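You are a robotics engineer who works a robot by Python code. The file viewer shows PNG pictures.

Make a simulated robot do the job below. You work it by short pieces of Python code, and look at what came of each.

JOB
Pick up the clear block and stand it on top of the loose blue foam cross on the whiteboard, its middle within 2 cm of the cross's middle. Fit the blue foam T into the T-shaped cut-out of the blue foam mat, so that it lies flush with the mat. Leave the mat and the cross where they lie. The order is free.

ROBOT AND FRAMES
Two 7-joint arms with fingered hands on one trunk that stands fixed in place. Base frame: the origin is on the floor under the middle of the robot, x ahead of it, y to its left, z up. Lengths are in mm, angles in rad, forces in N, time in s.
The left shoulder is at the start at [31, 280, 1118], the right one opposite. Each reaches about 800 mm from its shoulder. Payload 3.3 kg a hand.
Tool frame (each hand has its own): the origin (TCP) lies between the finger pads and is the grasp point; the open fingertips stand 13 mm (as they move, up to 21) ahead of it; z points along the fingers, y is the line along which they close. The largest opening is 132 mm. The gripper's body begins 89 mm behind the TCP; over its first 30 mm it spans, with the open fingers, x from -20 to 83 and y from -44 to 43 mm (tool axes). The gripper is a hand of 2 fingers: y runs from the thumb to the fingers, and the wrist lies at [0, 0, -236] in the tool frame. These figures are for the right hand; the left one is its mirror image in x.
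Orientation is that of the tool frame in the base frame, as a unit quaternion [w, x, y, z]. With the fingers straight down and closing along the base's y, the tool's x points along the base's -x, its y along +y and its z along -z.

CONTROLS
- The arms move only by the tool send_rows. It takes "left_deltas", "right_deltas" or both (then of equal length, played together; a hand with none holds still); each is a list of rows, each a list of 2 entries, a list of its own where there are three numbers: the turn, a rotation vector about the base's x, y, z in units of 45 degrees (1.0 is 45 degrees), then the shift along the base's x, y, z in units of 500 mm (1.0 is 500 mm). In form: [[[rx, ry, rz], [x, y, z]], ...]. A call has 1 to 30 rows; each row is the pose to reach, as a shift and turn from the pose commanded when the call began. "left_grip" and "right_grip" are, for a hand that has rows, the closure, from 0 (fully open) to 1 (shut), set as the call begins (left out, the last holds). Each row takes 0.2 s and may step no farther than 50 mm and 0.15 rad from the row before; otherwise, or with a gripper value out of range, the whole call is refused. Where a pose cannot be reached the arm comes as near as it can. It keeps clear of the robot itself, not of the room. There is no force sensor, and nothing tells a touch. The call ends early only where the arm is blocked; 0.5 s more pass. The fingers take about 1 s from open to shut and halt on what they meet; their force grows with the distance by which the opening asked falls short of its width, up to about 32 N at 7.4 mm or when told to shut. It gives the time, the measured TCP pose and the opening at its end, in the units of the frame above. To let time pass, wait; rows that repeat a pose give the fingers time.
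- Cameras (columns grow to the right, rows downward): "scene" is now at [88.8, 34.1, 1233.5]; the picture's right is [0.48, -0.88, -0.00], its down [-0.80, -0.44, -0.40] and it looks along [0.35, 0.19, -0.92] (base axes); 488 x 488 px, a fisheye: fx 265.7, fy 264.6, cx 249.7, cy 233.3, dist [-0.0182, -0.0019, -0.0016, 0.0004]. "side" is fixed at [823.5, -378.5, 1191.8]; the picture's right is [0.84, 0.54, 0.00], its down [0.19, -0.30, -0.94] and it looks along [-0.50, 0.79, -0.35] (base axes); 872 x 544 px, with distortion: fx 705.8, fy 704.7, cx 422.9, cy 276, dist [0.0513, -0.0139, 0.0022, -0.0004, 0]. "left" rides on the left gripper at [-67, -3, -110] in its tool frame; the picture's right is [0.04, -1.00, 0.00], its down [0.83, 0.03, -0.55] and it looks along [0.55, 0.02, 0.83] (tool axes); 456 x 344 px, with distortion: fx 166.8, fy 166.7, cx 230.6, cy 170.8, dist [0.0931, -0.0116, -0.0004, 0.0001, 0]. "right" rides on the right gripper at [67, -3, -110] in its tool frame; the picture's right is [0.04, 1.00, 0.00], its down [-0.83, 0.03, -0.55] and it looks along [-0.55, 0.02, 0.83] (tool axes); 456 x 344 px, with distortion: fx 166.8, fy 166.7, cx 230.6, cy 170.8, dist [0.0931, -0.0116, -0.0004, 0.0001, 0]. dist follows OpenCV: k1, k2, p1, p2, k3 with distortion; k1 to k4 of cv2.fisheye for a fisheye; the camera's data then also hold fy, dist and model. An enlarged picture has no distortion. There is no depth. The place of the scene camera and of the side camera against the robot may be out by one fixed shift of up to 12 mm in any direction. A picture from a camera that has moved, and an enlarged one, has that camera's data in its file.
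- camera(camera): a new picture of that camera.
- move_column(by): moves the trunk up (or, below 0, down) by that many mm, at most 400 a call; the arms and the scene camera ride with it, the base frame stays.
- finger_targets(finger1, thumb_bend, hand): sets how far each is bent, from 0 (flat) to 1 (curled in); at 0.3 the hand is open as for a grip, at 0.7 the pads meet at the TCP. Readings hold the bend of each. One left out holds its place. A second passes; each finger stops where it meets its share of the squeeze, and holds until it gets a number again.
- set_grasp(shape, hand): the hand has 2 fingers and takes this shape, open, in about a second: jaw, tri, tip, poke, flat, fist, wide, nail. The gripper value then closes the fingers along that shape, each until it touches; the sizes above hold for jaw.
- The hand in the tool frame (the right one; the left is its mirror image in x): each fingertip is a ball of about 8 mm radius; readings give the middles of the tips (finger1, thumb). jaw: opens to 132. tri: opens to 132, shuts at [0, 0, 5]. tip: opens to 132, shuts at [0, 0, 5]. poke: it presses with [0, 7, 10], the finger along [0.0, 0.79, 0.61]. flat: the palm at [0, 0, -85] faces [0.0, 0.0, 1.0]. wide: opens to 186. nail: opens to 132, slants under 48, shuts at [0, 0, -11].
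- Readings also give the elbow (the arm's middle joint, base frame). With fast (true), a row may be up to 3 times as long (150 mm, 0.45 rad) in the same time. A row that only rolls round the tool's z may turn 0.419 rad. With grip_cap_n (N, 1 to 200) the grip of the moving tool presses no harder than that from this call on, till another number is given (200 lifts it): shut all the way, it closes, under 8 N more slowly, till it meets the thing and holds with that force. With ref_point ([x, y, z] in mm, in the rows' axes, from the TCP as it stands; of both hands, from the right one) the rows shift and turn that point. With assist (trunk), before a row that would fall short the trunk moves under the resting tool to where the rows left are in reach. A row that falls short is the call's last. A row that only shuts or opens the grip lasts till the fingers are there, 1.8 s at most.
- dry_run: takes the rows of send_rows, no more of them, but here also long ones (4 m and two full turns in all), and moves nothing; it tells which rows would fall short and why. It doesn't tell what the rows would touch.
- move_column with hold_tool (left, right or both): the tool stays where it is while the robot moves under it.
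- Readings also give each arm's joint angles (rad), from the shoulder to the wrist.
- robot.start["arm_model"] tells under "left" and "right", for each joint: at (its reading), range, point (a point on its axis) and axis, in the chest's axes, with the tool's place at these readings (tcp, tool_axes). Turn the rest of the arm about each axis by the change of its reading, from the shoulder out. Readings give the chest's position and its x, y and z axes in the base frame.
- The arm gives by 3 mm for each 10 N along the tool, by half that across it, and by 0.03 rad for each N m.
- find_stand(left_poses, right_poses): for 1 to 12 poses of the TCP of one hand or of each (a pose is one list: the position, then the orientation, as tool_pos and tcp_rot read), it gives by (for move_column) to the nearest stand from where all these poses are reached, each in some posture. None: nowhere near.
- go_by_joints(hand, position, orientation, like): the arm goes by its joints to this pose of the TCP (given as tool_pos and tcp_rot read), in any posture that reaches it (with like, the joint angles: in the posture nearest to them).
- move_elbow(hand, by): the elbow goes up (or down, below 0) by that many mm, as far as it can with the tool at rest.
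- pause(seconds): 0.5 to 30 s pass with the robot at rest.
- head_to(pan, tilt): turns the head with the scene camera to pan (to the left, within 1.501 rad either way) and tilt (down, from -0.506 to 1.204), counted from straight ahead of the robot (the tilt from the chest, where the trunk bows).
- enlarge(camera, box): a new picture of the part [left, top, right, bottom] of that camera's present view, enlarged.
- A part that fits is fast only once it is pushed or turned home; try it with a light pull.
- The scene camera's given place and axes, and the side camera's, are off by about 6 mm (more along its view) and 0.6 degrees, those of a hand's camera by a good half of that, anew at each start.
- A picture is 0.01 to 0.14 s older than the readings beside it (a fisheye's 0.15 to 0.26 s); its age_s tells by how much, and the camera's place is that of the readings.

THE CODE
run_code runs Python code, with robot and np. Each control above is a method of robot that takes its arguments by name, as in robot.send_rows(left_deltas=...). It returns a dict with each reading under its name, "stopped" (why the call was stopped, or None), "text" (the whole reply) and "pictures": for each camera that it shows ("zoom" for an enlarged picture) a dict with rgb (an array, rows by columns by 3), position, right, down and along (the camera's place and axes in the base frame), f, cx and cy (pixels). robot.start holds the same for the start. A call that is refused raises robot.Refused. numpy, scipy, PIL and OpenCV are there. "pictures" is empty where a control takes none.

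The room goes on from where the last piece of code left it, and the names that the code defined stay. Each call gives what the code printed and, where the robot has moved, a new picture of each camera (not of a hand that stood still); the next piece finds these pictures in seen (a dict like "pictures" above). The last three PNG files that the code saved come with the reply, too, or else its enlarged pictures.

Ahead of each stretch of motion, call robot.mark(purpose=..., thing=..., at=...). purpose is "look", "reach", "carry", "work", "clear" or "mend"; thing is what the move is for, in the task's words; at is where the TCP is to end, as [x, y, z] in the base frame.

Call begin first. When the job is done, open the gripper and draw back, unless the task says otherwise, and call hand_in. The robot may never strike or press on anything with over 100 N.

Request:
begin()

```text
The code runs in /workdir/runs/start0.
time: 0.0
left_tool_pos: [375.0, 425.8, 1124.2]
left_tcp_rot: [0.001, -0.001, 1.0, -0.001]
left_gripper_width: 131.8
left_shape: jaw
left_bend: [0.3, 0.3]
left_fingertips: [[-0.4, 74.4, 5.4], [-0.4, -74.1, 4.6]]
left_joint angles: [2.717, 0.051, 2.248, 1.257, 1.466, 1.232, -0.956]
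left_elbow: [180.8, 317.7, 1368.1]
right_tool_pos: [346.6, 2.9, 1012.8]
right_tcp_rot: [-0.002, -0.001, 1.0, 0.0]
right_gripper_width: 131.7
right_shape: jaw
right_bend: [0.3, 0.3]
right_fingertips: [[-0.6, 73.9, 4.8], [-0.7, -74.3, 5.0]]
right_joint angles: [2.379, -0.218, -1.791, 1.319, -1.384, 0.808, 1.531]
right_elbow: [237.7, -190.8, 1305.8]
trunk travel left (down, up): [-400.0, 361.0]
chest position: [15.6, 2.4, 1117.3]
chest axes: [[0.9985, 0.0003, -0.0555], [-0.0004, 1.0, -0.0017], [0.0555, 0.0017, 0.9985]]
head pan, tilt: [0.504, 1.157]
at 0 s; pictures: scene, right, left, side
```

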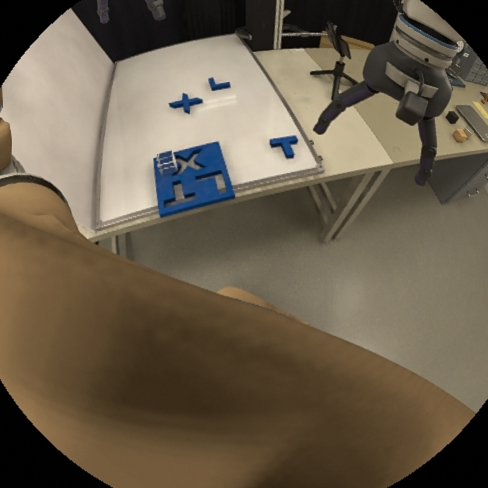

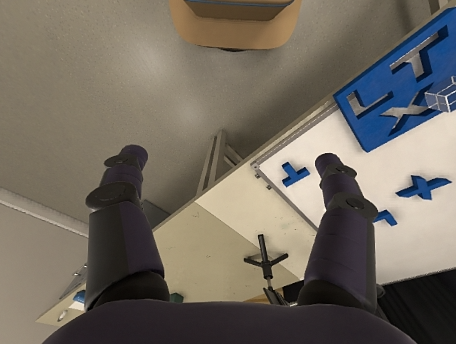

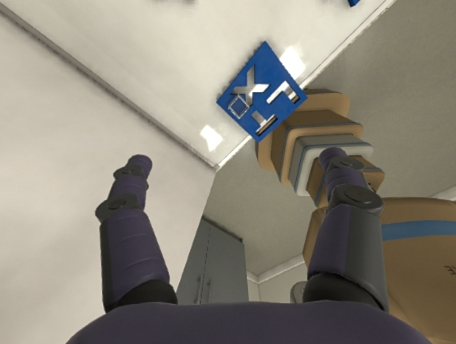

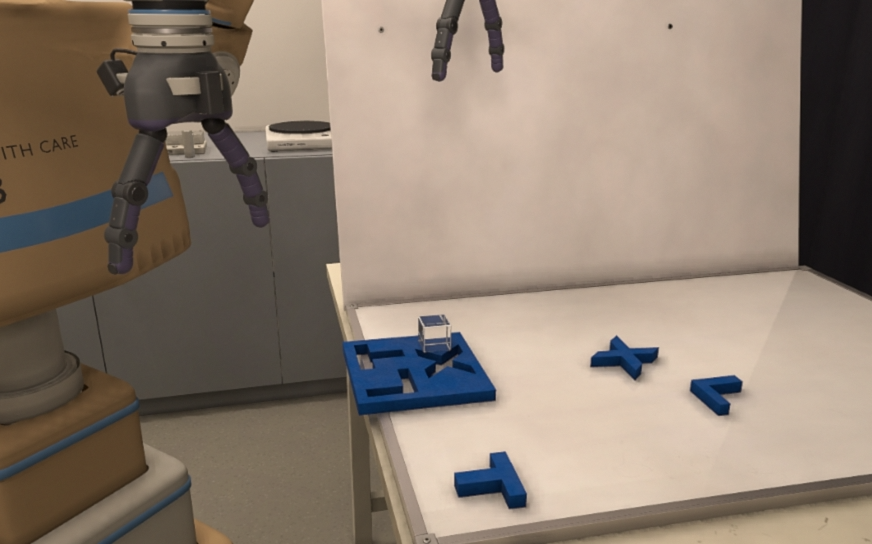

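```python
import numpy as np, cv2, pickle
from PIL import Image
print(robot.start.keys())
for k,v in robot.start['pictures'].items():
    print(k,{a:(b if a!='rgb' else b.shape) for a,b in v.items()})
Z={}
def zoom(name,cam,box):
    r=robot.enlarge(camera=cam,box=box)
    p=r['pictures']['zoom']; Z[name]=p
    Image.fromarray(p['rgb']).save(name+'.png')
    print(name,{a:(b if a!='rgb' else b.shape) for a,b in p.items()})
    return p
zoom('s_mat','side',[335,290,515,430])
zoom('s_T','side',[430,430,550,520])
zoom('s_X','side',[570,315,690,405])
print(robot.start['arm_model'])
```

```text
dict_keys(['stopped', 'text', 'time', 'left_tool_pos', 'left_tcp_rot', 'left_gripper_width', 'left_shape', 'left_bend', 'left_fingertips', 'left_joint angles', 'left_elbow', 'right_tool_pos', 'right_tcp_rot', 'right_gripper_width', 'right_shape', 'right_bend', 'right_fingertips', 'right_joint angles', 'right_elbow', 'trunk travel left (down, up)', 'chest position', 'chest axes', 'head pan, tilt', 'pictures', 'arm_model'])
scene {'position': array([  88.8,   34.1, 1233.5]), 'right': array([ 4.833e-01, -8.755e-01, -2.000e-04]), 'down': array([-0.8029, -0.4431, -0.3989]), 'along': array([ 0.3491,  0.193 , -0.917 ]), 'f': 265.7, 'cx': 249.7, 'cy': 233.3, 'fy': 264.6, 'dist': array([-0.0182, -0.0019, -0.0016,  0.0004]), 'model': 'fisheye', 'age_s': 0.179, 'rgb': (488, 488, 3)}
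right {'position': array([ 2.7960e+02, -1.0000e+00,  1.1238e+03]), 'right': array([-0.0427,  0.9991, -0.0028]), 'down': array([0.8333, 0.0372, 0.5517]), 'along': array([ 0.5513,  0.0213, -0.834 ]), 'f': 166.8, 'cx': 230.6, 'cy': 170.8, 'fy': 166.7, 'dist': array([ 0.0931, -0.0116, -0.0004,  0.0001,  0.    ]), 'model': 'radial', 'age_s': 0.045, 'rgb': (344, 456, 3)}
left {'position': array([ 442.7,  423.2, 1234.3]), 'right': array([-4.030e-02, -9.992e-01,  8.000e-04]), 'down': array([-0.8321,  0.034 ,  0.5534]), 'along': array([-0.553 ,  0.0217, -0.8328]), 'f': 166.8, 'cx': 230.6, 'cy': 170.8, 'fy': 166.7, 'dist': array([ 0.0931, -0.0116, -0.0004,  0.0001,  0.    ]), 'model': 'radial', 'age_s': 0.038, 'rgb': (344, 456, 3)}
side {'position': array([ 823.5, -378.5, 1191.8]), 'right': array([0.8437, 0.5368, 0.    ]), 'down': array([ 0.1885, -0.2963, -0.9363]), 'along': array([-0.5026,  0.79  , -0.3512]), 'f': 705.8, 'cx': 422.9, 'cy': 276.0, 'fy': 704.7, 'dist': array([ 0.0513, -0.0139,  0.0022, -0.0004,  0.    ]), 'model': 'radial', 'age_s': 0.028, 'rgb': (544, 872, 3)}
s_mat {'position': array([ 823.5, -378.5, 1191.8]), 'right': array([0.8437, 0.5368, 0.    ]), 'down': array([ 0.1885, -0.2963, -0.9363]), 'along': array([-0.5026,  0.79  , -0.3512]), 'f': 2753.8, 'cx': 427.6, 'cy': -54.8, 'age_s': 0.028, 'rgb': (545, 872, 3)}
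s_T {'position': array([ 823.5, -378.5, 1191.8]), 'right': array([0.8437, 0.5368, 0.    ]), 'down': array([ 0.1885, -0.2963, -0.9363]), 'along': array([-0.5026,  0.79  , -0.3512]), 'f': 4318.0, 'cx': 27.4, 'cy': -938.3, 'age_s': 0.028, 'rgb': (545, 872, 3)}
s_X {'position': array([ 823.5, -378.5, 1191.8]), 'right': array([0.8437, 0.5368, 0.    ]), 'down': array([ 0.1885, -0.2963, -0.9363]), 'along': array([-0.5026,  0.79  , -0.3512]), 'f': 4278.7, 'cx': -812.1, 'cy': -233.9, 'age_s': 0.028, 'rgb': (545, 872, 3)}
{'left': {'at': [2.718, 0.05096, 2.24764, 1.25734, 1.46555, 1.23255, -0.95714], 'range': [[-1.15192, 2.96706], [-0.40143, 2.56563], [-2.56563, 2.56563], [0.03491, 2.51327], [-1.46608, 1.46608], [-2.00713, 2.00713], [-3.00197, 3.00197]], 'point': [[16.0, 212.3, 1.2], [16.0, 278.4, 1.3], [51.5, 282.7, 80.9], [150.3, 314.8, 258.6], [285.9, 459.1, 286.7], [341.8, 420.8, 266.3], [345.0, 420.9, 211.4]], 'axis': [[0.0001, -1.0, -0.0017], [-0.9131, -0.0008, 0.4077], [-0.4072, -0.0495, -0.912], [-0.7249, 0.625, 0.2897], [-0.2161, 0.1931, -0.9571], [0.5744, 0.8178, 0.0353], [-0.0582, -0.0022, 0.9983]], 'slides': [False, False, False, False, False, False, False], 'tcp': [355.6, 421.3, 30.4], 'tool_axes': [[-0.9983, -0.0005, -0.0582], [-0.0007, 1.0, 0.0022], [0.0582, 0.0022, -0.9983]]}, 'right': {'at': [2.37958, -0.21817, -1.79088, 1.31999, -1.38422, 0.80809, 1.53083], 'range': [[-1.15192, 2.96706], [-0.40143, 2.56563], [-2.56563, 2.56563], [0.03491, 2.51327], [-1.46608, 1.46608], [-2.00713, 2.00713], [-3.00197, 3.00197]], 'point': [[16.0, -216.0, 0.4], [16.0, -282.1, 0.3], [74.7, -263.3, 62.3], [211.9, -192.4, 198.3], [265.8, 0.2, 196.8], [319.7, -1.7, 150.9], [322.8, -1.6, 96.0]], 'axis': [[0.0001, -1.0, -0.0017], [0.7259, 0.0012, -0.6878], [0.6715, 0.2153, 0.709], [-0.7409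, 0.212, 0.6373], [0.6473, -0.028, 0.7618], [0.0388, 0.9992, 0.0037], [0.0581, 0.0015, -0.9983]], 'slides': [False, False, False, False, False, False, False], 'tcp': [333.4, -1.3, -85.0], 'tool_axes': [[-0.9983, -0.0009, -0.0581], [-0.001, 1.0, 0.0014], [0.0581, 0.0015, -0.9983]]}}
at 0 s; pictures: s_mat.png, s_T.png, s_X.png
```

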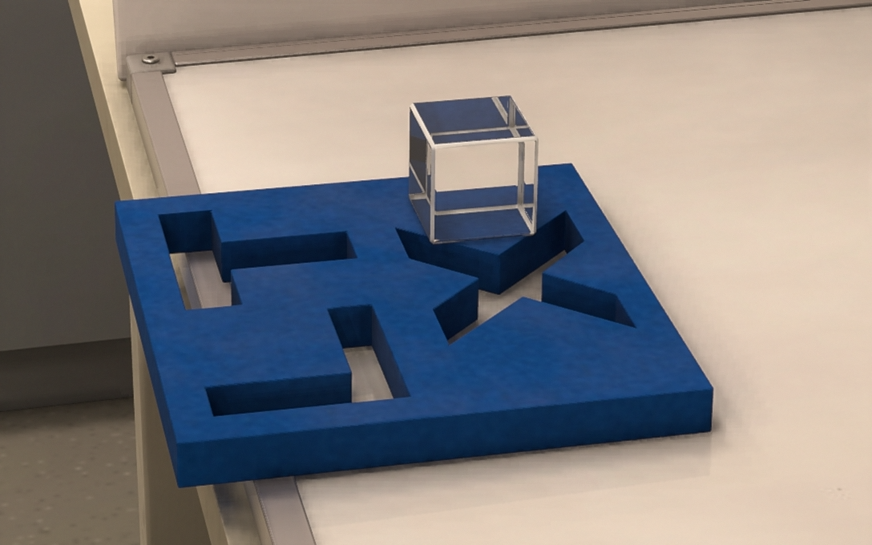

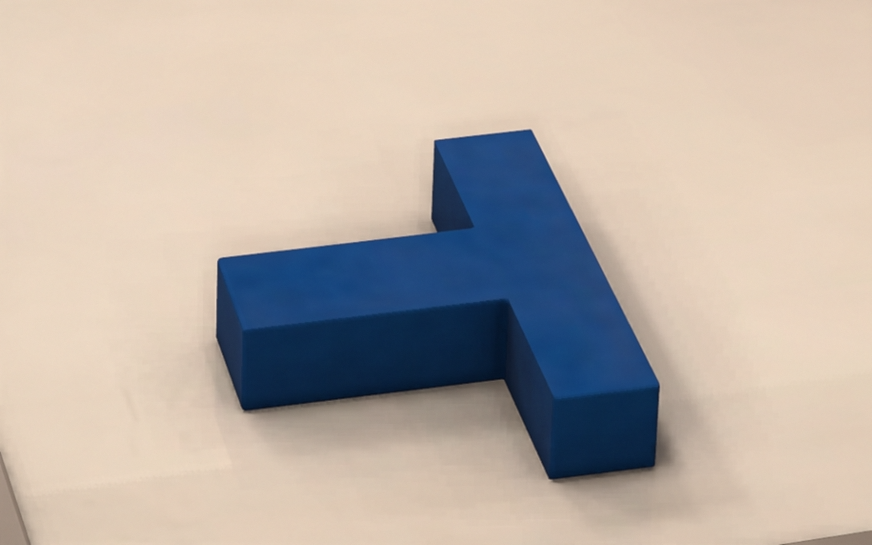

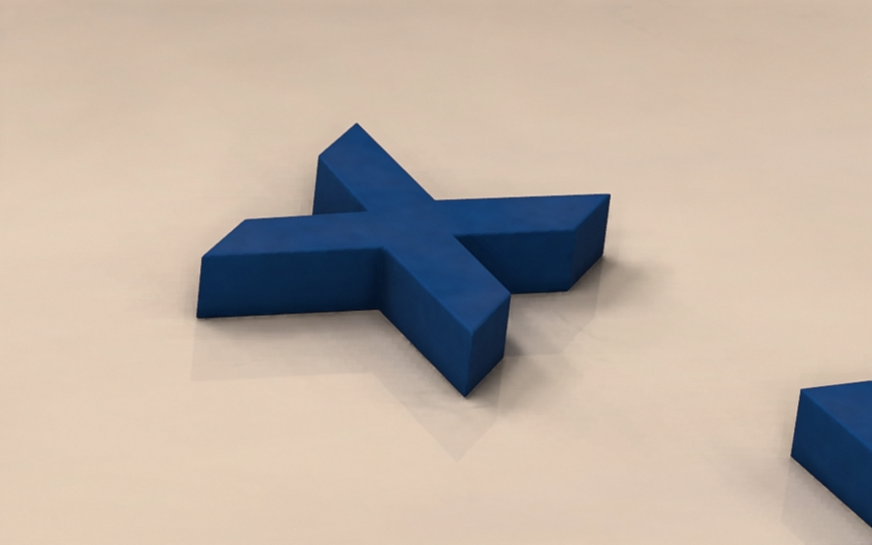

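```python
zoom('c_mat','scene',[145,130,245,230])
zoom('c_T','scene',[250,112,320,182])
zoom('c_X','scene',[155,60,240,145])
```

```text
c_mat {'position': array([  88.8,   34.1, 1233.5]), 'right': array([ 4.833e-01, -8.755e-01, -2.000e-04]), 'down': array([-0.8029, -0.4431, -0.3989]), 'along': array([ 0.3491,  0.193 , -0.917 ]), 'f': 1143.1, 'cx': 507.4, 'cy': 502.0, 'age_s': 0.179, 'rgb': (488, 488, 3)}
c_T {'position': array([  88.8,   34.1, 1233.5]), 'right': array([ 4.833e-01, -8.755e-01, -2.000e-04]), 'down': array([-0.8029, -0.4431, -0.3989]), 'along': array([ 0.3491,  0.193 , -0.917 ]), 'f': 1557.9, 'cx': 13.7, 'cy': 794.0, 'age_s': 0.179, 'rgb': (488, 488, 3)}
c_X {'position': array([  88.8,   34.1, 1233.5]), 'right': array([ 4.833e-01, -8.755e-01, -2.000e-04]), 'down': array([-0.8029, -0.4431, -0.3989]), 'along': array([ 0.3491,  0.193 , -0.917 ]), 'f': 1021.9, 'cx': 492.6, 'cy': 842.9, 'age_s': 0.179, 'rgb': (488, 488, 3)}
at 0 s; pictures: c_mat.png, c_T.png, c_X.png
```

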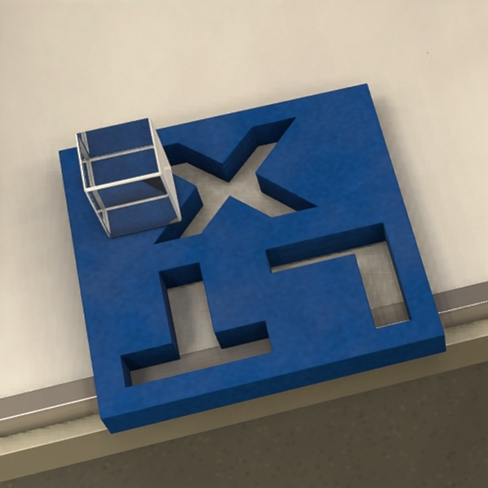

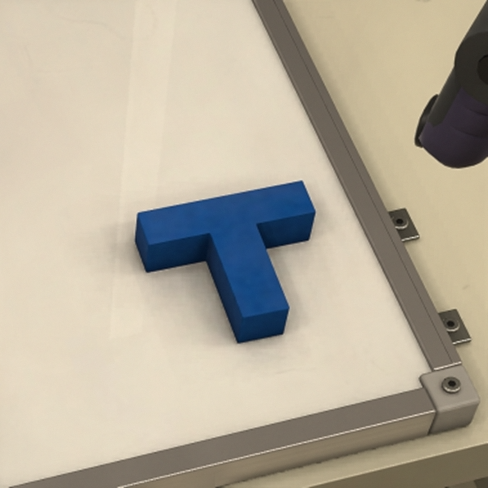

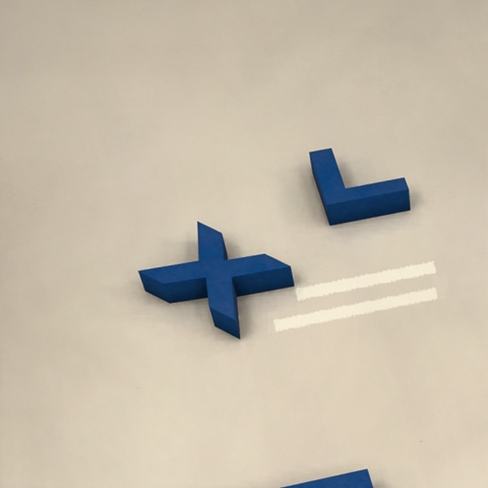

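```python
zoom('l_mat','left',[205,35,315,145])
zoom('r_mat','right',[325,10,455,160])
zoom('r_T','right',[260,140,330,210])
```

```text
l_mat {'position': array([ 442.7,  423.2, 1234.3]), 'right': array([-4.030e-02, -9.992e-01,  8.000e-04]), 'down': array([-0.8321,  0.034 ,  0.5534]), 'along': array([-0.553 ,  0.0217, -0.8328]), 'f': 557.7, 'cx': 132.8, 'cy': 431.0, 'age_s': 0.038, 'rgb': (347, 456, 3)}
r_mat {'position': array([ 2.7960e+02, -1.0000e+00,  1.1238e+03]), 'right': array([-0.0427,  0.9991, -0.0028]), 'down': array([0.8333, 0.0372, 0.5517]), 'along': array([ 0.5513,  0.0213, -0.834 ]), 'f': 417.9, 'cx': -77.7, 'cy': 370.8, 'age_s': 0.045, 'rgb': (347, 456, 3)}
r_T {'position': array([ 2.7960e+02, -1.0000e+00,  1.1238e+03]), 'right': array([-0.0427,  0.9991, -0.0028]), 'down': array([0.8333, 0.0372, 0.5517]), 'along': array([ 0.5513,  0.0213, -0.834 ]), 'f': 832.0, 'cx': -85.6, 'cy': 152.5, 'age_s': 0.045, 'rgb': (347, 456, 3)}
at 0 s; pictures: l_mat.png, r_mat.png, r_T.png
```

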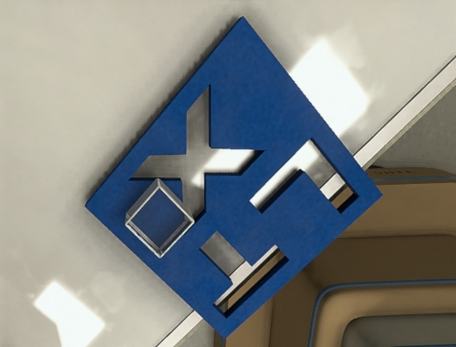

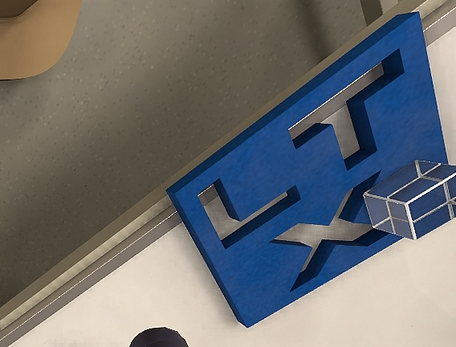

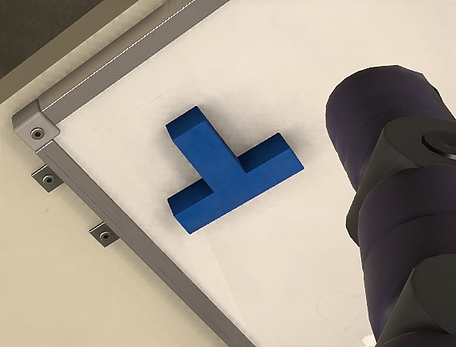

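```python
def ray(p,uv):
    d=p['along']+p['right']*(uv[0]-p['cx'])/p['f']+p['down']*(uv[1]-p['cy'])/p['f']
    return np.array(p['position'],float),d/np.linalg.norm(d)
def proj(p,X):
    v=np.asarray(X,float)-p['position']; z=v@p['along']
    return np.stack([p['cx']+p['f']*(v@p['right'])/z,p['cy']+p['f']*(v@p['down'])/z],-1)
def tri(obs):
    A=np.zeros((3,3));b=np.zeros(3);rs=[]
    for n,uv in obs.items():
        o,d=ray(Z[n],uv);M=np.eye(3)-np.outer(d,d);A+=M;b+=M@o;rs.append((o,M))
    X=np.linalg.solve(A,b)
    return X,[round(float(np.linalg.norm(M@(X-o))),1) for o,M in rs]
def onz(p,uv,z):
    o,d=ray(p,uv);return o+d*(z-o[2])/d[2]
np.set_printoptions(precision=1,suppress=True,linewidth=150)
O={'A':dict(c_mat=(102,417),s_mat=(116,201),l_mat=(225,338),r_mat=(418,14)),
'B':dict(c_mat=(443,335),s_mat=(176,444),l_mat=(381,194),r_mat=(167,190)),
'C':dict(c_mat=(367,84),s_mat=(712,388),l_mat=(243,16),r_mat=(247,327)),
'D':dict(c_mat=(59,151),s_mat=(572,163),l_mat=(85,207)),
'T1':dict(s_T=(531,129),c_T=(137,213),r_T=(304,168)),
'T2':dict(s_T=(659,385),c_T=(302,181),r_T=(190,234)),
'T3':dict(s_T=(554,398),c_T=(314,211),r_T=(174,215)),
'T4':dict(s_T=(509,299),c_T=(258,224),r_T=(214,192)),
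'T5':dict(s_T=(243,331),c_T=(289,308),r_T=(172,141)),
'T6':dict(s_T=(218,259),c_T=(243,319),r_T=(206,119)),
'T7':dict(s_T=(473,228),c_T=(211,233),r_T=(246,172)),
'T8':dict(s_T=(434,140),c_T=(149,245),r_T=(290,147)),
'X1':dict(s_X=(357,123),c_X=(138,271)),
'X2':dict(s_X=(610,194),c_X=(197,222)),
'X3':dict(s_X=(472,334),c_X=(291,266)),
'X4':dict(s_X=(202,257),c_X=(238,320)),
'K1':dict(s_mat=(411,104),c_mat=(86,190),l_mat=(161,257)),
'K2':dict(s_mat=(432,145),c_mat=(163,174),l_mat=(194,221)),
'K3':dict(s_mat=(538,138),c_mat=(149,119),l_mat=(158,186)),
'K4':dict(s_mat=(511,96),c_mat=(77,133),l_mat=(125,222)),
}
for k,v in O.items(): print(k,*tri(v))
for n in ['c_mat','l_mat','r_mat']:
    Image.fromarray(Z[n]['rgb']).resize((Z[n]['rgb'].shape[1]*3,Z[n]['rgb'].shape[0]*3),Image.BICUBIC).save('big_'+n+'.png')
```

```text
A [220.5 341.9 738.7] [7.6, 5.5, 3.4, 3.4]
B [343.1 216.8 734.1] [4.2, 6.9, 2.6, 4.5]
C [469.1 342.2 733.6] [7.1, 6.5, 3.0, 3.2]
D [345.7 466.1 734.3] [7.2, 6.8, 5.1]
T1 [540.5 229.2 732.3] [5.0, 6.3, 2.7]
T2 [590.9 175.5 732. ] [4.8, 6.1, 2.2]
T3 [577.6 163.5 731.8] [4.6, 5.3, 1.9]
T4 [559.5 182.  732.4] [5.1, 6.3, 2.6]
T5 [525.4 151.  732.1] [4.6, 5.4, 1.8]
T6 [511.3 166.  731.8] [5.1, 6.2, 2.8]
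T7 [545.1 197.  732.4] [5.0, 6.1, 2.8]
T8 [527.1 216.9 732.3] [5.0, 6.3, 3.0]
X1 [550.8 580.2 733.4] [6.8, 6.8]
X2 [614.2 574.2 733.1] [7.0, 7.0]
X3 [607.4 487.2 733.5] [6.5, 6.5]
X4 [543.9 489.2 734.2] [6.8, 6.8]
K1 [312.  404.  774.8] [6.3, 6.7, 4.3]
K2 [338.8 376.9 774.6] [6.3, 7.2, 4.2]
K3 [365.6 405.3 772.8] [6.8, 7.1, 4.3]
K4 [339.7 431.6 773.6] [6.0, 7.0, 3.8]
at 0 s; pictures: big_c_mat.png, big_l_mat.png, big_r_mat.png
```

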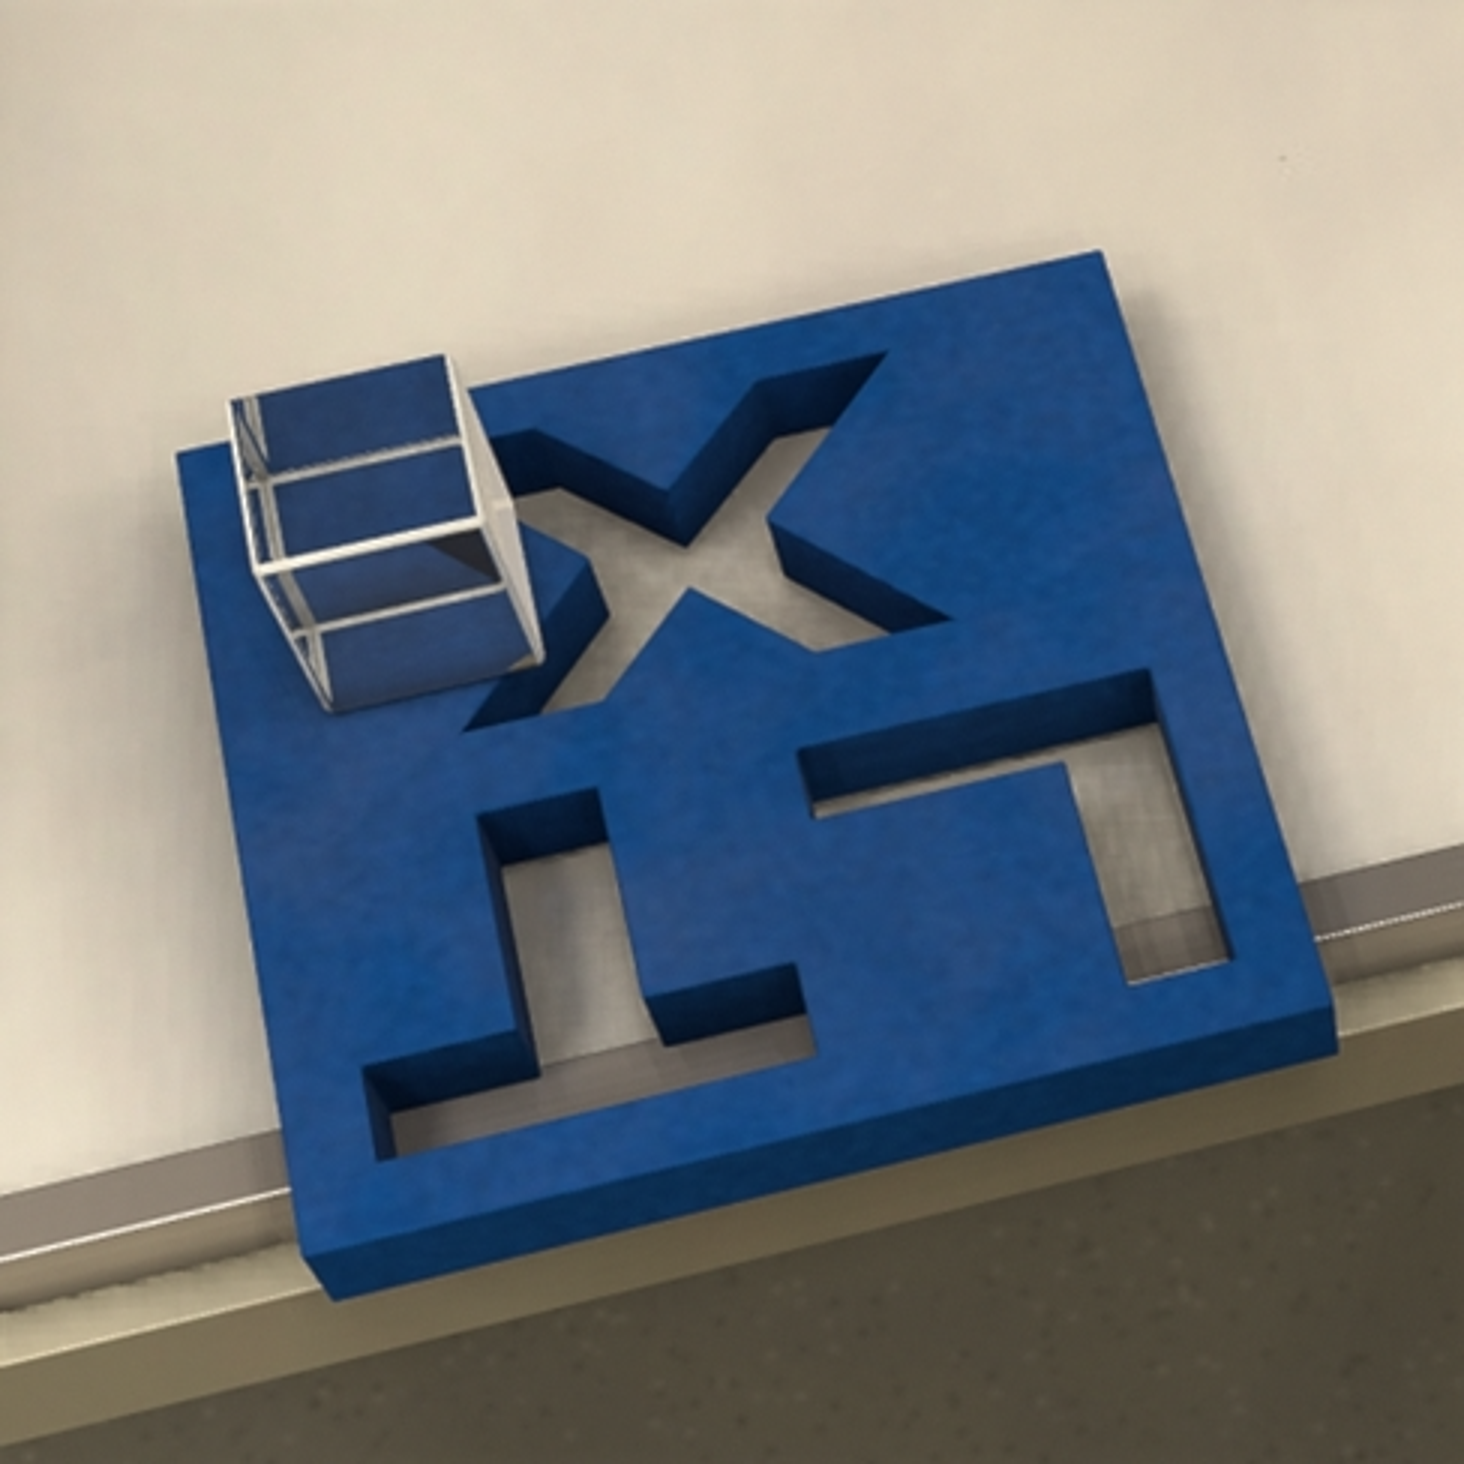

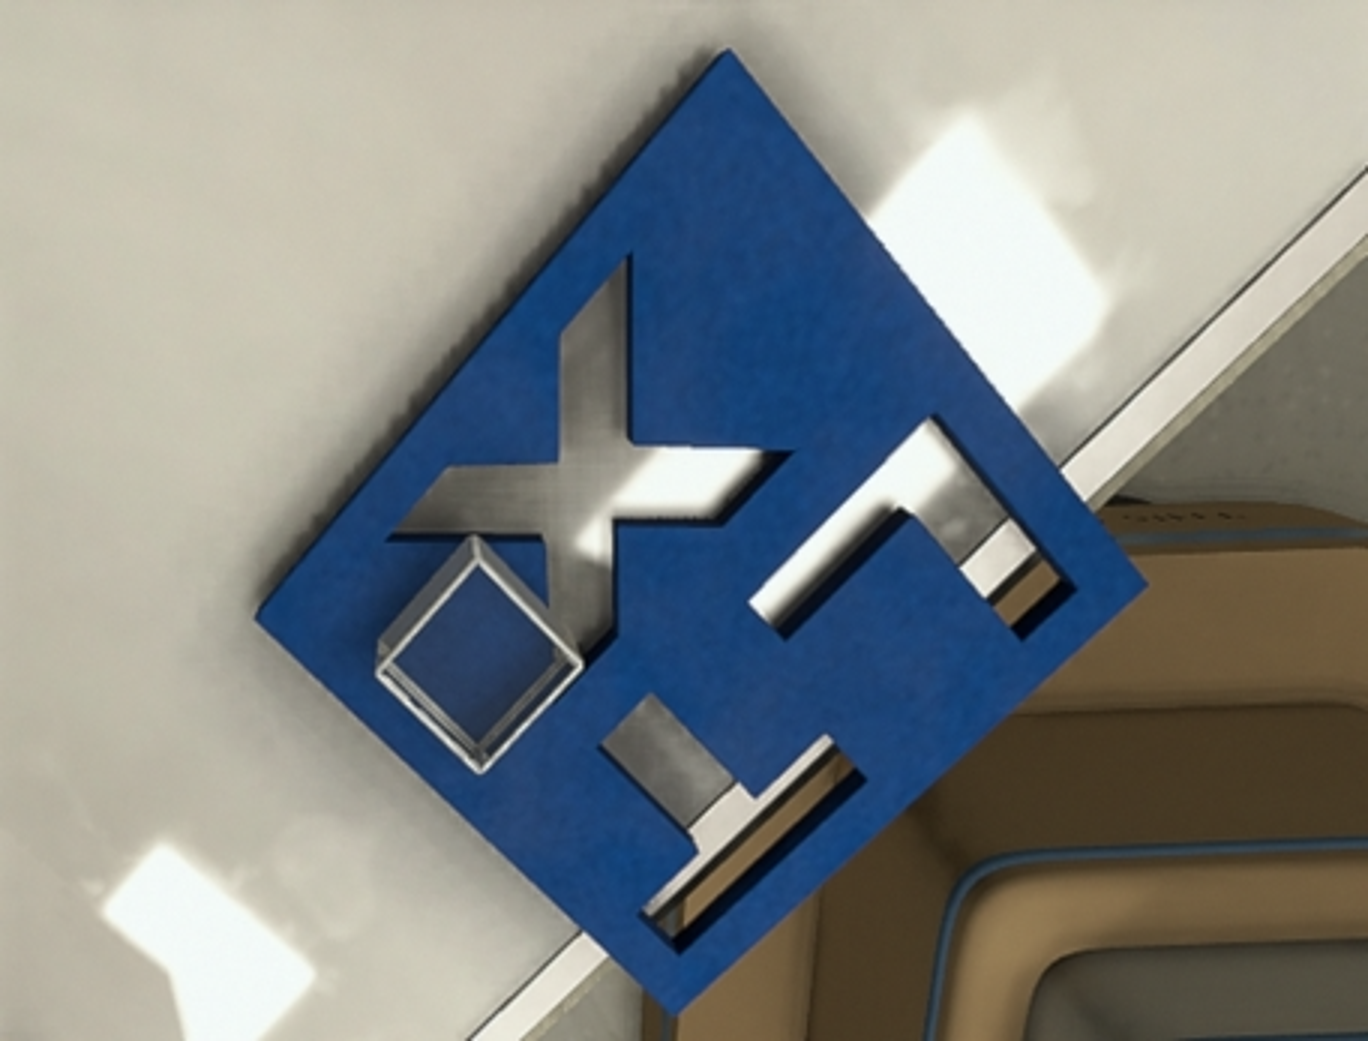

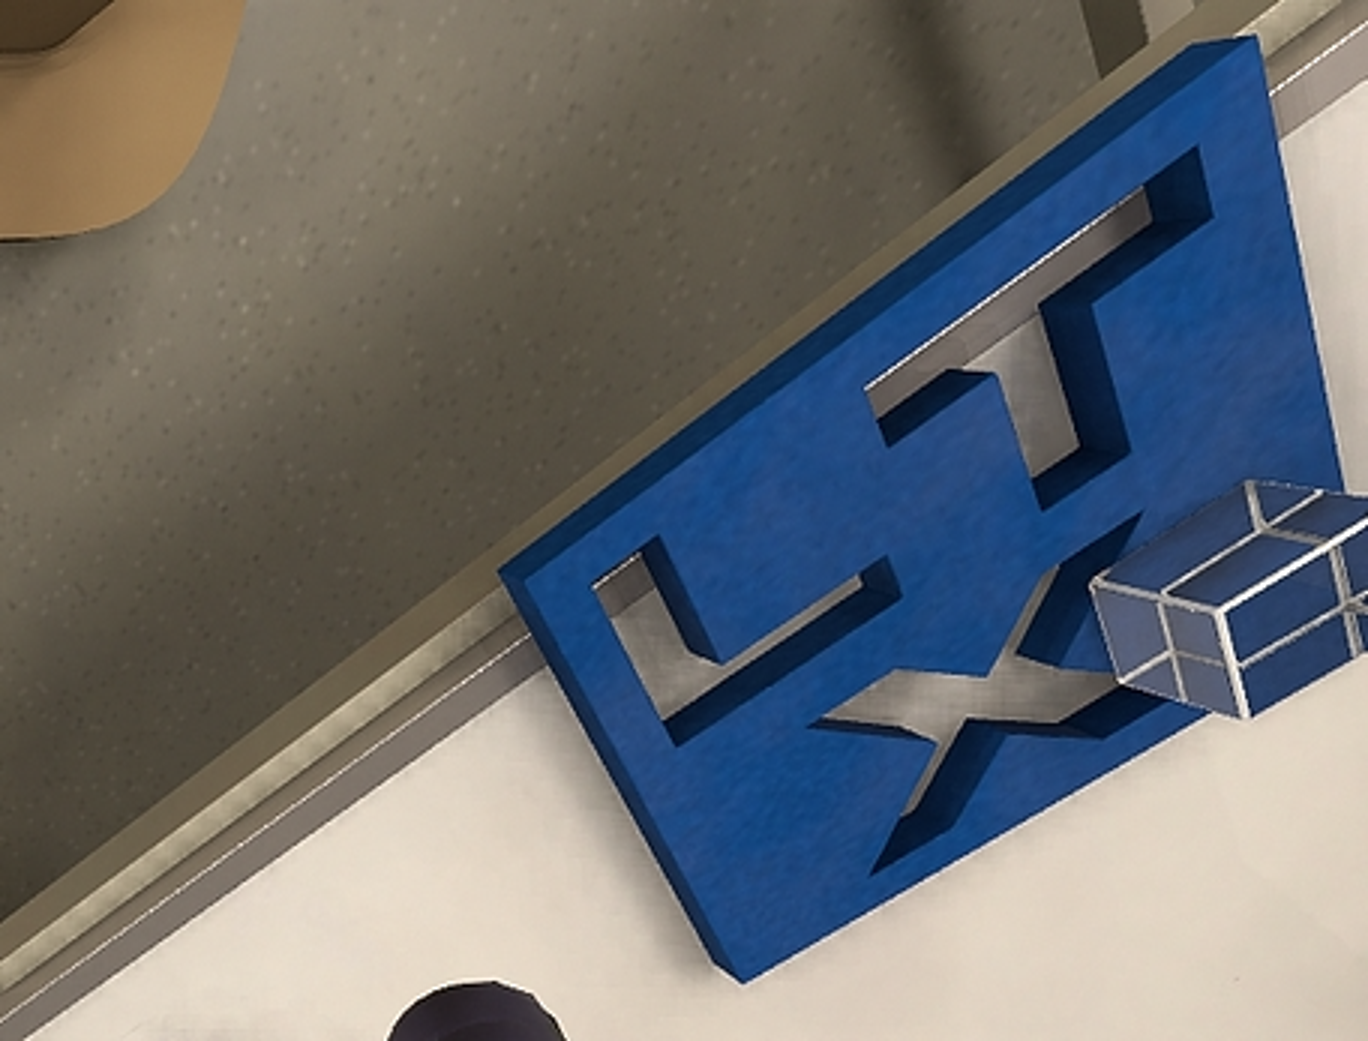

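```python
zoom('s_cut','side',[338,325,438,395])
zoom('c_cut','scene',[152,168,208,224])
zoom('l_cut','left',[235,92,295,148])
for n in ['s_cut','c_cut','l_cut']:
    im=Image.fromarray(Z[n]['rgb']); s=2 if n!='s_cut' else 1
    a=np.asarray(im.resize((im.width*s,im.height*s),Image.BICUBIC)).astype(float)/255
    Image.fromarray((a**0.7*255).astype(np.uint8)).save('big_'+n+'.png')
```

```text
s_cut {'position': array([ 823.5, -378.5, 1191.8]), 'right': array([0.8, 0.5, 0. ]), 'down': array([ 0.2, -0.3, -0.9]), 'along': array([-0.5,  0.8, -0.4]), 'f': 5501.1, 'cx': 707.4, 'cy': -381.8, 'age_s': 0.028, 'rgb': (545, 872, 3)}
c_cut {'position': array([  88.8,   34.1, 1233.5]), 'right': array([ 0.5, -0.9, -0. ]), 'down': array([-0.8, -0.4, -0.4]), 'along': array([ 0.3,  0.2, -0.9]), 'f': 1820.5, 'cx': 747.6, 'cy': 517.6, 'age_s': 0.179, 'rgb': (488, 488, 3)}
l_cut {'position': array([ 442.7,  423.2, 1234.3]), 'right': array([-0., -1.,  0.]), 'down': array([-0.8,  0. ,  0.6]), 'along': array([-0.6,  0. , -0.8]), 'f': 1055.1, 'cx': 13.7, 'cy': 489.1, 'age_s': 0.038, 'rgb': (347, 456, 3)}
at 0 s; pictures: big_s_cut.png, big_c_cut.png, big_l_cut.png
```

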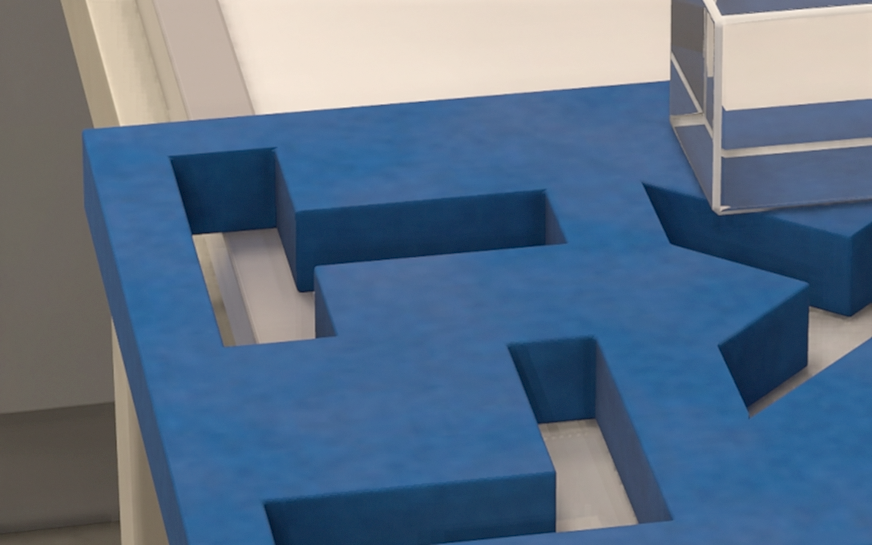

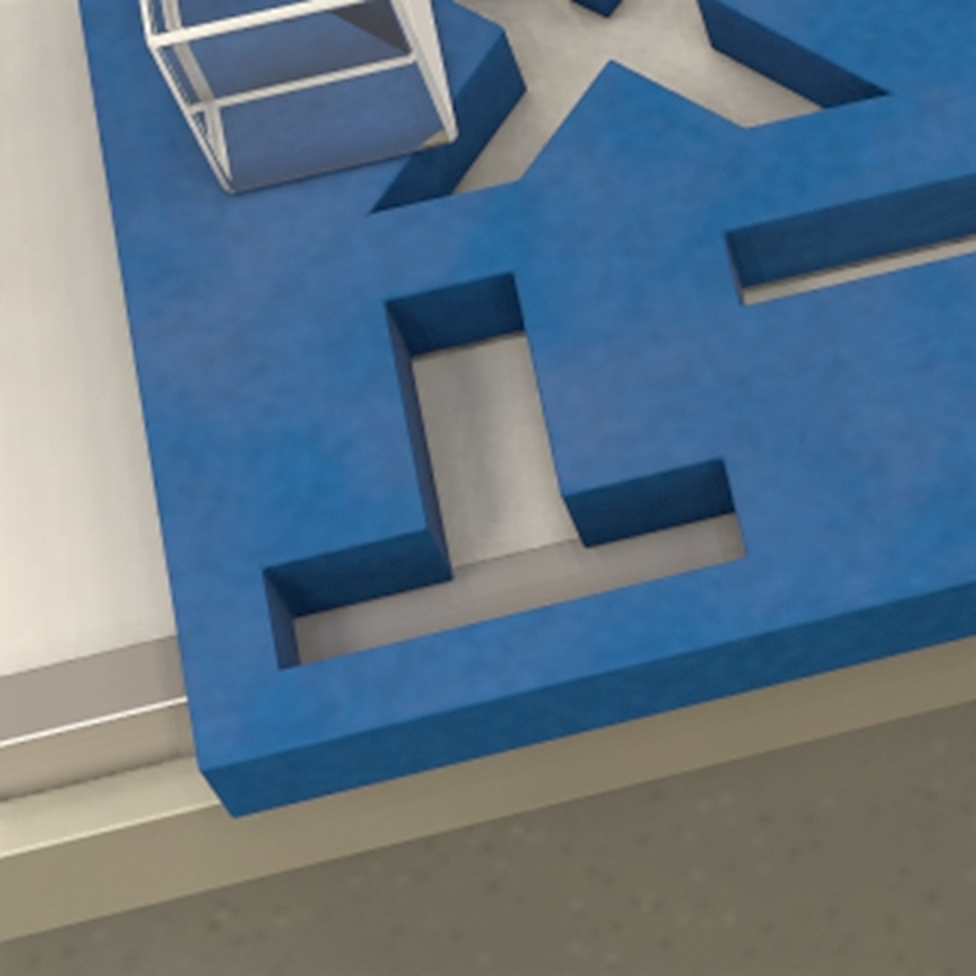

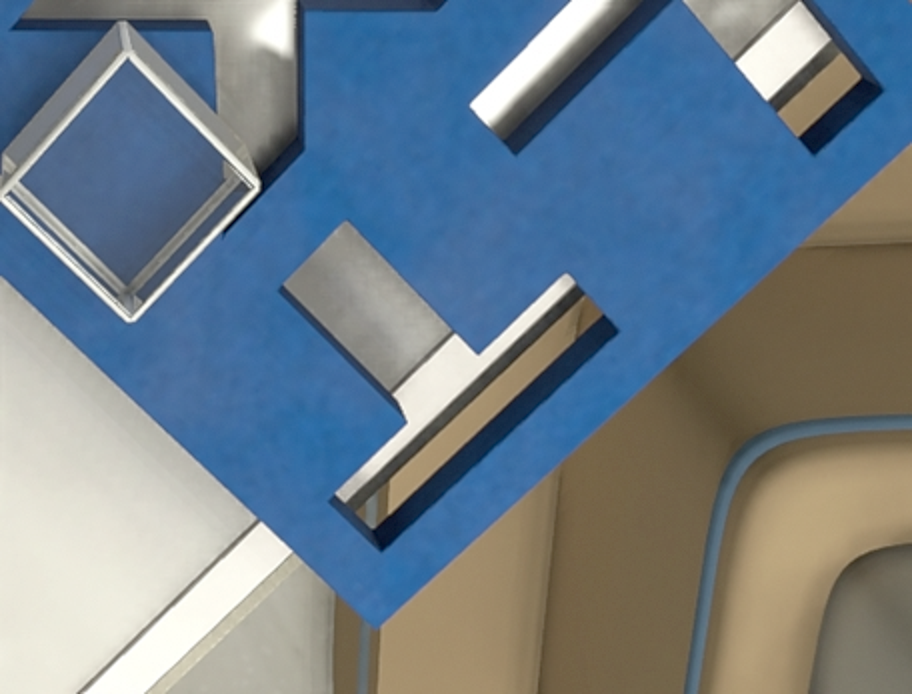

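```python
from scipy.optimize import least_squares
from scipy.spatial.transform import Rotation as R
def b3(u,v): return ((u+0.5)/3-0.5,(v+0.5)/3-0.5)
def b2(u,v): return ((u+0.5)/2-0.5,(v+0.5)/2-0.5)
O={'A':dict(c_cut=b2(200,769),s_cut=(82,130),l_cut=b2(378,629),r_mat=b3(1255,36)),
'B':dict(c_mat=b3(1332,1005),s_mat=(176,444),l_mat=b3(1149,583),r_mat=b3(520,577)),
'C':dict(c_mat=b3(1102,250),s_mat=(712,388),l_mat=b3(731,52),r_mat=b3(744,983)),
'D':dict(c_mat=b3(176,453),s_mat=(572,163),l_mat=b3(255,621)),
'Ab':dict(c_cut=b2(237,819),s_cut=(85,213),r_mat=b3(1190,44)),
'Bb':dict(c_mat=b3(1337,1052),s_mat=(178,487),r_mat=b3(498,571)),
'Cb':dict(s_mat=(711,431),r_mat=b3(714,960)),
'H6':dict(c_cut=b2(385,302),s_cut=(546,189),l_cut=b2(278,290),r_mat=b3(1131,451)),
'H5':dict(c_cut=b2(515,272),s_cut=(567,243),l_cut=b2(345,220),r_mat=b3(1041,510)),
'H4':dict(c_cut=b2(563,497),s_cut=(315,266),l_cut=b2(479,356),r_mat=b3(998,374)),
'H3':dict(c_cut=b2(724,458),s_cut=(337,337),l_cut=b2(568,272),r_mat=b3(888,446)),
'H2':dict(c_cut=b2(747,557),s_cut=(224,347),l_cut=b2(620,331),r_mat=b3(865,390)),
'H1':dict(c_cut=b2(280,670),s_cut=(169,156),l_cut=b2(381,551),r_mat=b3(1199,146)),
'H8':dict(c_cut=b2(263,569),s_cut=(276,147),l_cut=b2(327,501),r_mat=b3(1214,216)),
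'H7':dict(c_cut=b2(427,530),s_cut=(297,210),l_cut=b2(405,425),r_mat=b3(1093,301)),
'T1':dict(s_T=(531,129),c_T=(137,213),r_T=(304,168)),
'T2':dict(s_T=(659,385),c_T=(302,181),r_T=(190,234)),
'T3':dict(s_T=(554,398),c_T=(314,211),r_T=(174,215)),
'T4':dict(s_T=(509,299),c_T=(258,224),r_T=(214,192)),
'T5':dict(s_T=(243,331),c_T=(289,308),r_T=(172,141)),
'T6':dict(s_T=(218,259),c_T=(243,319),r_T=(206,119)),
'T7':dict(s_T=(473,228),c_T=(211,233),r_T=(246,172)),
'T8':dict(s_T=(434,140),c_T=(149,245),r_T=(290,147)),
'T5b':dict(s_T=(243,410),c_T=(283,334),r_T=(165,125)),
'T6b':dict(s_T=(216,337),c_T=(238,343),r_T=(197,106)),
'T3b':dict(s_T=(550,479),c_T=(308,240),r_T=(167,199)),
'X1':dict(s_X=(357,123),c_X=(138,271)),
'X2':dict(s_X=(610,194),c_X=(197,222)),
'X3':dict(s_X=(472,334),c_X=(291,266)),
'X4':dict(s_X=(202,257),c_X=(238,320)),
'X4b':dict(s_X=(197,318),c_X=(239,339)),
'K1':dict(s_mat=(411,104),c_mat=b3(256,573),l_mat=b3(481,774)),
'K2':dict(s_mat=(432,145),c_mat=b3(483,521),l_mat=b3(585,665),r_mat=b3(1218,610)),
'K3':dict(s_mat=(538,138),c_mat=b3(446,354),l_mat=b3(479,558),r_mat=b3(1247,719)),
'K4':dict(s_mat=(511,96),c_mat=b3(229,401),l_mat=b3(375,669)),
'K2b':dict(s_mat=(432,242),c_mat=b3(544,660),r_mat=b3(1089,583)),
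'K1b':dict(s_mat=(410,199),c_mat=b3(329,713),r_mat=b3(1248,479)),
}
CAM={'s':'side','c':'scene','l':'left','r':'right'}
cams=['s','c','l','r']
def corr(p,d):
    # d: 6-vector in camera axes (shift mm, rot rad)
    Rm=np.stack([p['right'],p['down'],p['along']],1)
    U,_,Vt=np.linalg.svd(Rm);Rm=U@Vt
    Rn=Rm@R.from_rotvec(d[3:]).as_matrix()
    q=dict(p);q['position']=p['position']+Rm@d[:3];q['right'],q['down'],q['along']=Rn.T
    return q
def BA(O,verbose=True):
    names=list(O);X0=np.array([tri(O[k])[0] for k in names])
    def res(x):
        D={c:x[6*i:6*i+6] for i,c in enumerate(cams)};sh=x[24:27];X=x[27:].reshape(-1,3)
        P={n:corr(Z[n],D[n[0]]) for n in {n for o in O.values() for n in o}}
        r=[]
        for k,Xk in zip(names,X):
            for n,uv in O[k].items():
                r+=list((proj(P[n],Xk)-uv)/0.8)
        for c in cams:
            Rm=np.stack([Z[c+'_mat'][a] for a in('right','down','along')],1)
            if c in 'sc':
                r+=list((D[c][:3]-Rm.T@sh)/np.array([3.5,3.5,6]))+list(D[c][3:]/0.006)
            else: r+=list(D[c][:3]/np.array([2,2,3]))+list(D[c][3:]/0.005)
        r+=list(sh/6)
        return np.array(r)
    s=least_squares(res,np.r_[np.zeros(27),X0.ravel()],loss='soft_l1',x_scale=np.r_[[1,1,1,.002,.002,.002]*4,np.ones(3+X0.size)])
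    x=s.x;D={c:x[6*i:6*i+6] for i,c in enumerate(cams)};X=dict(zip(names,x[27:].reshape(-1,3)))
    if verbose:
        for c in cams:print(c,D[c][:3],np.degrees(D[c][3:]).round(2))
        print(x[24:27])
        for k in names: print(k,X[k],{n:round(float(np.linalg.norm(proj(corr(Z[n],D[n[0]]),X[k])-uv)),1) for n,uv in O[k].items()})
    return D,X
np.set_printoptions(precision=2,suppress=True,linewidth=150)
D,X=BA(O)
for pre in 'TH':
    print(pre,[round(float(np.linalg.norm(X[pre+str(i)]-X[pre+str(i%8+1)])),2) for i in range(1,9)])
```

```text
s [-3.88  0.52  3.06] [-0.12 -0.15  0.07]
c [ -2.82  -1.03 -10.16] [-0.05 -0.17 -0.03]
l [-0.06  0.38 -1.05] [ 0.23  0.04 -0.08]
r [-0.15 -0.11  2.06] [-0.05 -0.16 -0.01]
[-2.63  0.71  1.08]
A [217.95 342.39 736.6 ] {'c_cut': 1.1, 's_cut': 0.4, 'l_cut': 0.2, 'r_mat': 0.8}
B [342.91 217.04 735.92] {'c_mat': 0.8, 's_mat': 0.2, 'l_mat': 0.9, 'r_mat': 1.8}
C [468.27 341.97 734.18] {'c_mat': 0.7, 's_mat': 0.3, 'l_mat': 0.6, 'r_mat': 0.3}
D [343.23 467.87 734.1 ] {'c_mat': 0.2, 's_mat': 0.2, 'l_mat': 0.3}
Ab [217.78 342.32 719.3 ] {'c_cut': 0.9, 's_cut': 0.5, 'r_mat': 1.0}
Bb [343.03 217.09 720.33] {'c_mat': 0.6, 's_mat': 0.3, 'r_mat': 0.4}
Cb [468.23 342.45 717.59] {'s_mat': 0.1, 'r_mat': 0.4}
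H6 [304.06 370.03 735.58] {'c_cut': 1.0, 's_cut': 0.6, 'l_cut': 0.2, 'r_mat': 0.7}
H5 [319.23 354.57 735.39] {'c_cut': 0.7, 's_cut': 0.2, 'l_cut': 0.9, 'r_mat': 0.5}
H4 [286.98 322.   736.1 ] {'c_cut': 1.1, 's_cut': 0.3, 'l_cut': 0.3, 'r_mat': 0.8}
H3 [305.67 303.06 735.8 ] {'c_cut': 0.1, 's_cut': 0.3, 'l_cut': 0.7, 'r_mat': 0.7}
H2 [291.71 289.19 736.13] {'c_cut': 0.1, 's_cut': 0.1, 'l_cut': 0.4, 'r_mat': 1.1}
H1 [238.42 342.49 736.51] {'c_cut': 0.1, 's_cut': 0.3, 'l_cut': 1.0, 'r_mat': 0.8}
H8 [252.39 356.6  736.12] {'c_cut': 1.1, 's_cut': 0.6, 'l_cut': 0.1, 'r_mat': 0.6}
H7 [270.93 338.19 735.9 ] {'c_cut': 1.9, 's_cut': 0.6, 'l_cut': 0.7, 'r_mat': 0.7}
T1 [538.18 227.91 734.01] {'s_T': 0.0, 'c_T': 0.2, 'r_T': 0.4}
T2 [588.28 174.12 734.  ] {'s_T': 0.1, 'c_T': 0.2, 'r_T': 0.5}
T3 [575.03 162.09 733.8 ] {'s_T': 0.2, 'c_T': 1.5, 'r_T': 0.5}
T4 [557.3  180.82 734.38] {'s_T': 0.4, 'c_T': 1.3, 'r_T': 0.6}
T5 [523.21 149.72 733.93] {'s_T': 0.1, 'c_T': 0.6, 'r_T': 0.8}
T6 [509.35 165.03 733.45] {'s_T': 0.4, 'c_T': 2.1, 'r_T': 0.7}
T7 [542.95 195.62 734.24] {'s_T': 0.0, 'c_T': 0.5, 'r_T': 1.0}
T8 [524.89 215.64 733.93] {'s_T': 0.1, 'c_T': 0.3, 'r_T': 0.5}
T5b [523.34 149.92 717.72] {'s_T': 0.1, 'c_T': 0.2, 'r_T': 0.5}
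T6b [509.67 164.4  717.86] {'s_T': 0.3, 'c_T': 0.2, 'r_T': 0.9}
T3b [575.06 161.98 717.61] {'s_T': 0.0, 'c_T': 0.4, 'r_T': 0.6}
X1 [545.67 583.23 734.09] {'s_X': 0.1, 'c_X': 0.1}
X2 [609.19 577.   734.05] {'s_X': 0.1, 'c_X': 0.4}
X3 [602.69 489.48 734.39] {'s_X': 0.0, 'c_X': 0.1}
X4 [539.23 491.74 735.06] {'s_X': 0.2, 'c_X': 0.7}
X4b [538.41 494.85 717.7 ] {'s_X': 0.2, 'c_X': 0.7}
K1 [309.1  406.01 774.22] {'s_mat': 0.1, 'c_mat': 0.2, 'l_mat': 0.3}
K2 [336.25 378.07 775.05] {'s_mat': 0.2, 'c_mat': 0.4, 'l_mat': 0.7, 'r_mat': 0.3}
K3 [363.62 406.22 773.69] {'s_mat': 0.1, 'c_mat': 0.5, 'l_mat': 0.8, 'r_mat': 0.1}
K4 [336.54 433.04 773.83] {'s_mat': 0.9, 'c_mat': 0.3, 'l_mat': 1.6}
K2b [336.42 377.86 736.67] {'s_mat': 0.6, 'c_mat': 0.7, 'r_mat': 0.5}
K1b [308.76 405.91 735.31] {'s_mat': 0.7, 'c_mat': 0.7, 'r_mat': 0.4}
T [73.5, 17.89, 25.8, 46.15, 20.66, 45.45, 26.97, 18.08]
H [75.37, 19.68, 26.61, 45.84, 21.65, 45.95, 26.13, 19.86]
at 0 s; pictures: none, as the robot has not moved
```

```python
S0=robot.start['pictures']
def rawray(p,uv,d):
    q=corr(p,d);K=np.array([[p['f'],0,p['cx']],[0,p['fy'],p['cy']],[0,0,1]])
    pt=np.array([[uv]],float)
    n=(cv2.fisheye.undistortPoints(pt,K,np.array(p['dist'])) if p['model']=='fisheye' else cv2.undistortPoints(pt,K,np.array(p['dist'])))[0,0]
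    v=q['along']+q['right']*n[0]+q['down']*n[1]
    return q['position'],v/np.linalg.norm(v)
def rawz(p,uv,d,z):
    o,v=rawray(p,uv,d);return o+v*(z-o[2])/v[2]
P1=rawz(S0['side'],(345,304),D['s'],720);P2=rawz(S0['side'],(799,266),D['s'],720);print(P1,P2)
def tri2(rs):
    A=np.zeros((3,3));b=np.zeros(3)
    for o,d in rs:
        M=np.eye(3)-np.outer(d,d);A+=M;b+=M@o
    return np.linalg.solve(A,b)
print('edge near',tri2([rawray(S0['side'],(345,304),D['s']),rawray(S0['scene'],(96,228),D['c'])]))
u=(P2-P1)/np.linalg.norm(P2-P1);nrm=np.array([u[1],-u[0],0]);print(u,nrm)
for uv in [(320,0),(802,0),(381,30),(670,26)]:
    o,v=rawray(S0['side'],uv,D['s']);print(uv,o+v*((P1-o)@nrm)/(v@nrm))
def Rdown(yaw):  # yaw deg about base z from the start orientation
    return R.from_euler('z',yaw,degrees=True)*R.from_quat([0,1,0,0])
def q(r):
    x=r.as_quat();return [float(x[3]),float(x[0]),float(x[1]),float(x[2])]
def fromq(a): return R.from_quat([a[1],a[2],a[3],a[0]])
tgt={'block':[336.4,405.8,760],'cross':[574.2,535.4,759],'T':[538,178,737],'hole':[290,341,740]}
for k,p in tgt.items():
    for yaw in (-135,-45,45,135):
        r=robot.find_stand(left_poses=[p+q(Rdown(yaw))]);print(k,yaw,r['text'][:200].replace('\n',' | '))
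```

```text
[107.58 485.73 720.  ] [ 730.75 1106.85  720.  ]
edge near [110.82 482.82 722.42]
[0.71 0.71 0.  ] [ 0.71 -0.71  0.  ]
(320, 0) [  96.38  474.56 1202.04]
(802, 0) [ 661.17 1037.49 1198.33]
(381, 30) [ 159.07  537.04 1160.74]
(670, 26) [ 495.94  872.81 1161.58]
block -135 by: 0.0
block -45 by: 0.0
block 45 by: 0.0
block 135 by: 0.0
cross -135 by: None
cross -45 by: None
cross 45 by: None
cross 135 by: None
T -135 by: -200.0
T -45 by: -200.0
T 45 by: -200.0
T 135 by: -200.0
hole -135 by: 0.0
hole -45 by: 0.0
hole 45 by: 0.0
hole 135 by: 0.0
at 0 s; pictures: scene, side
```

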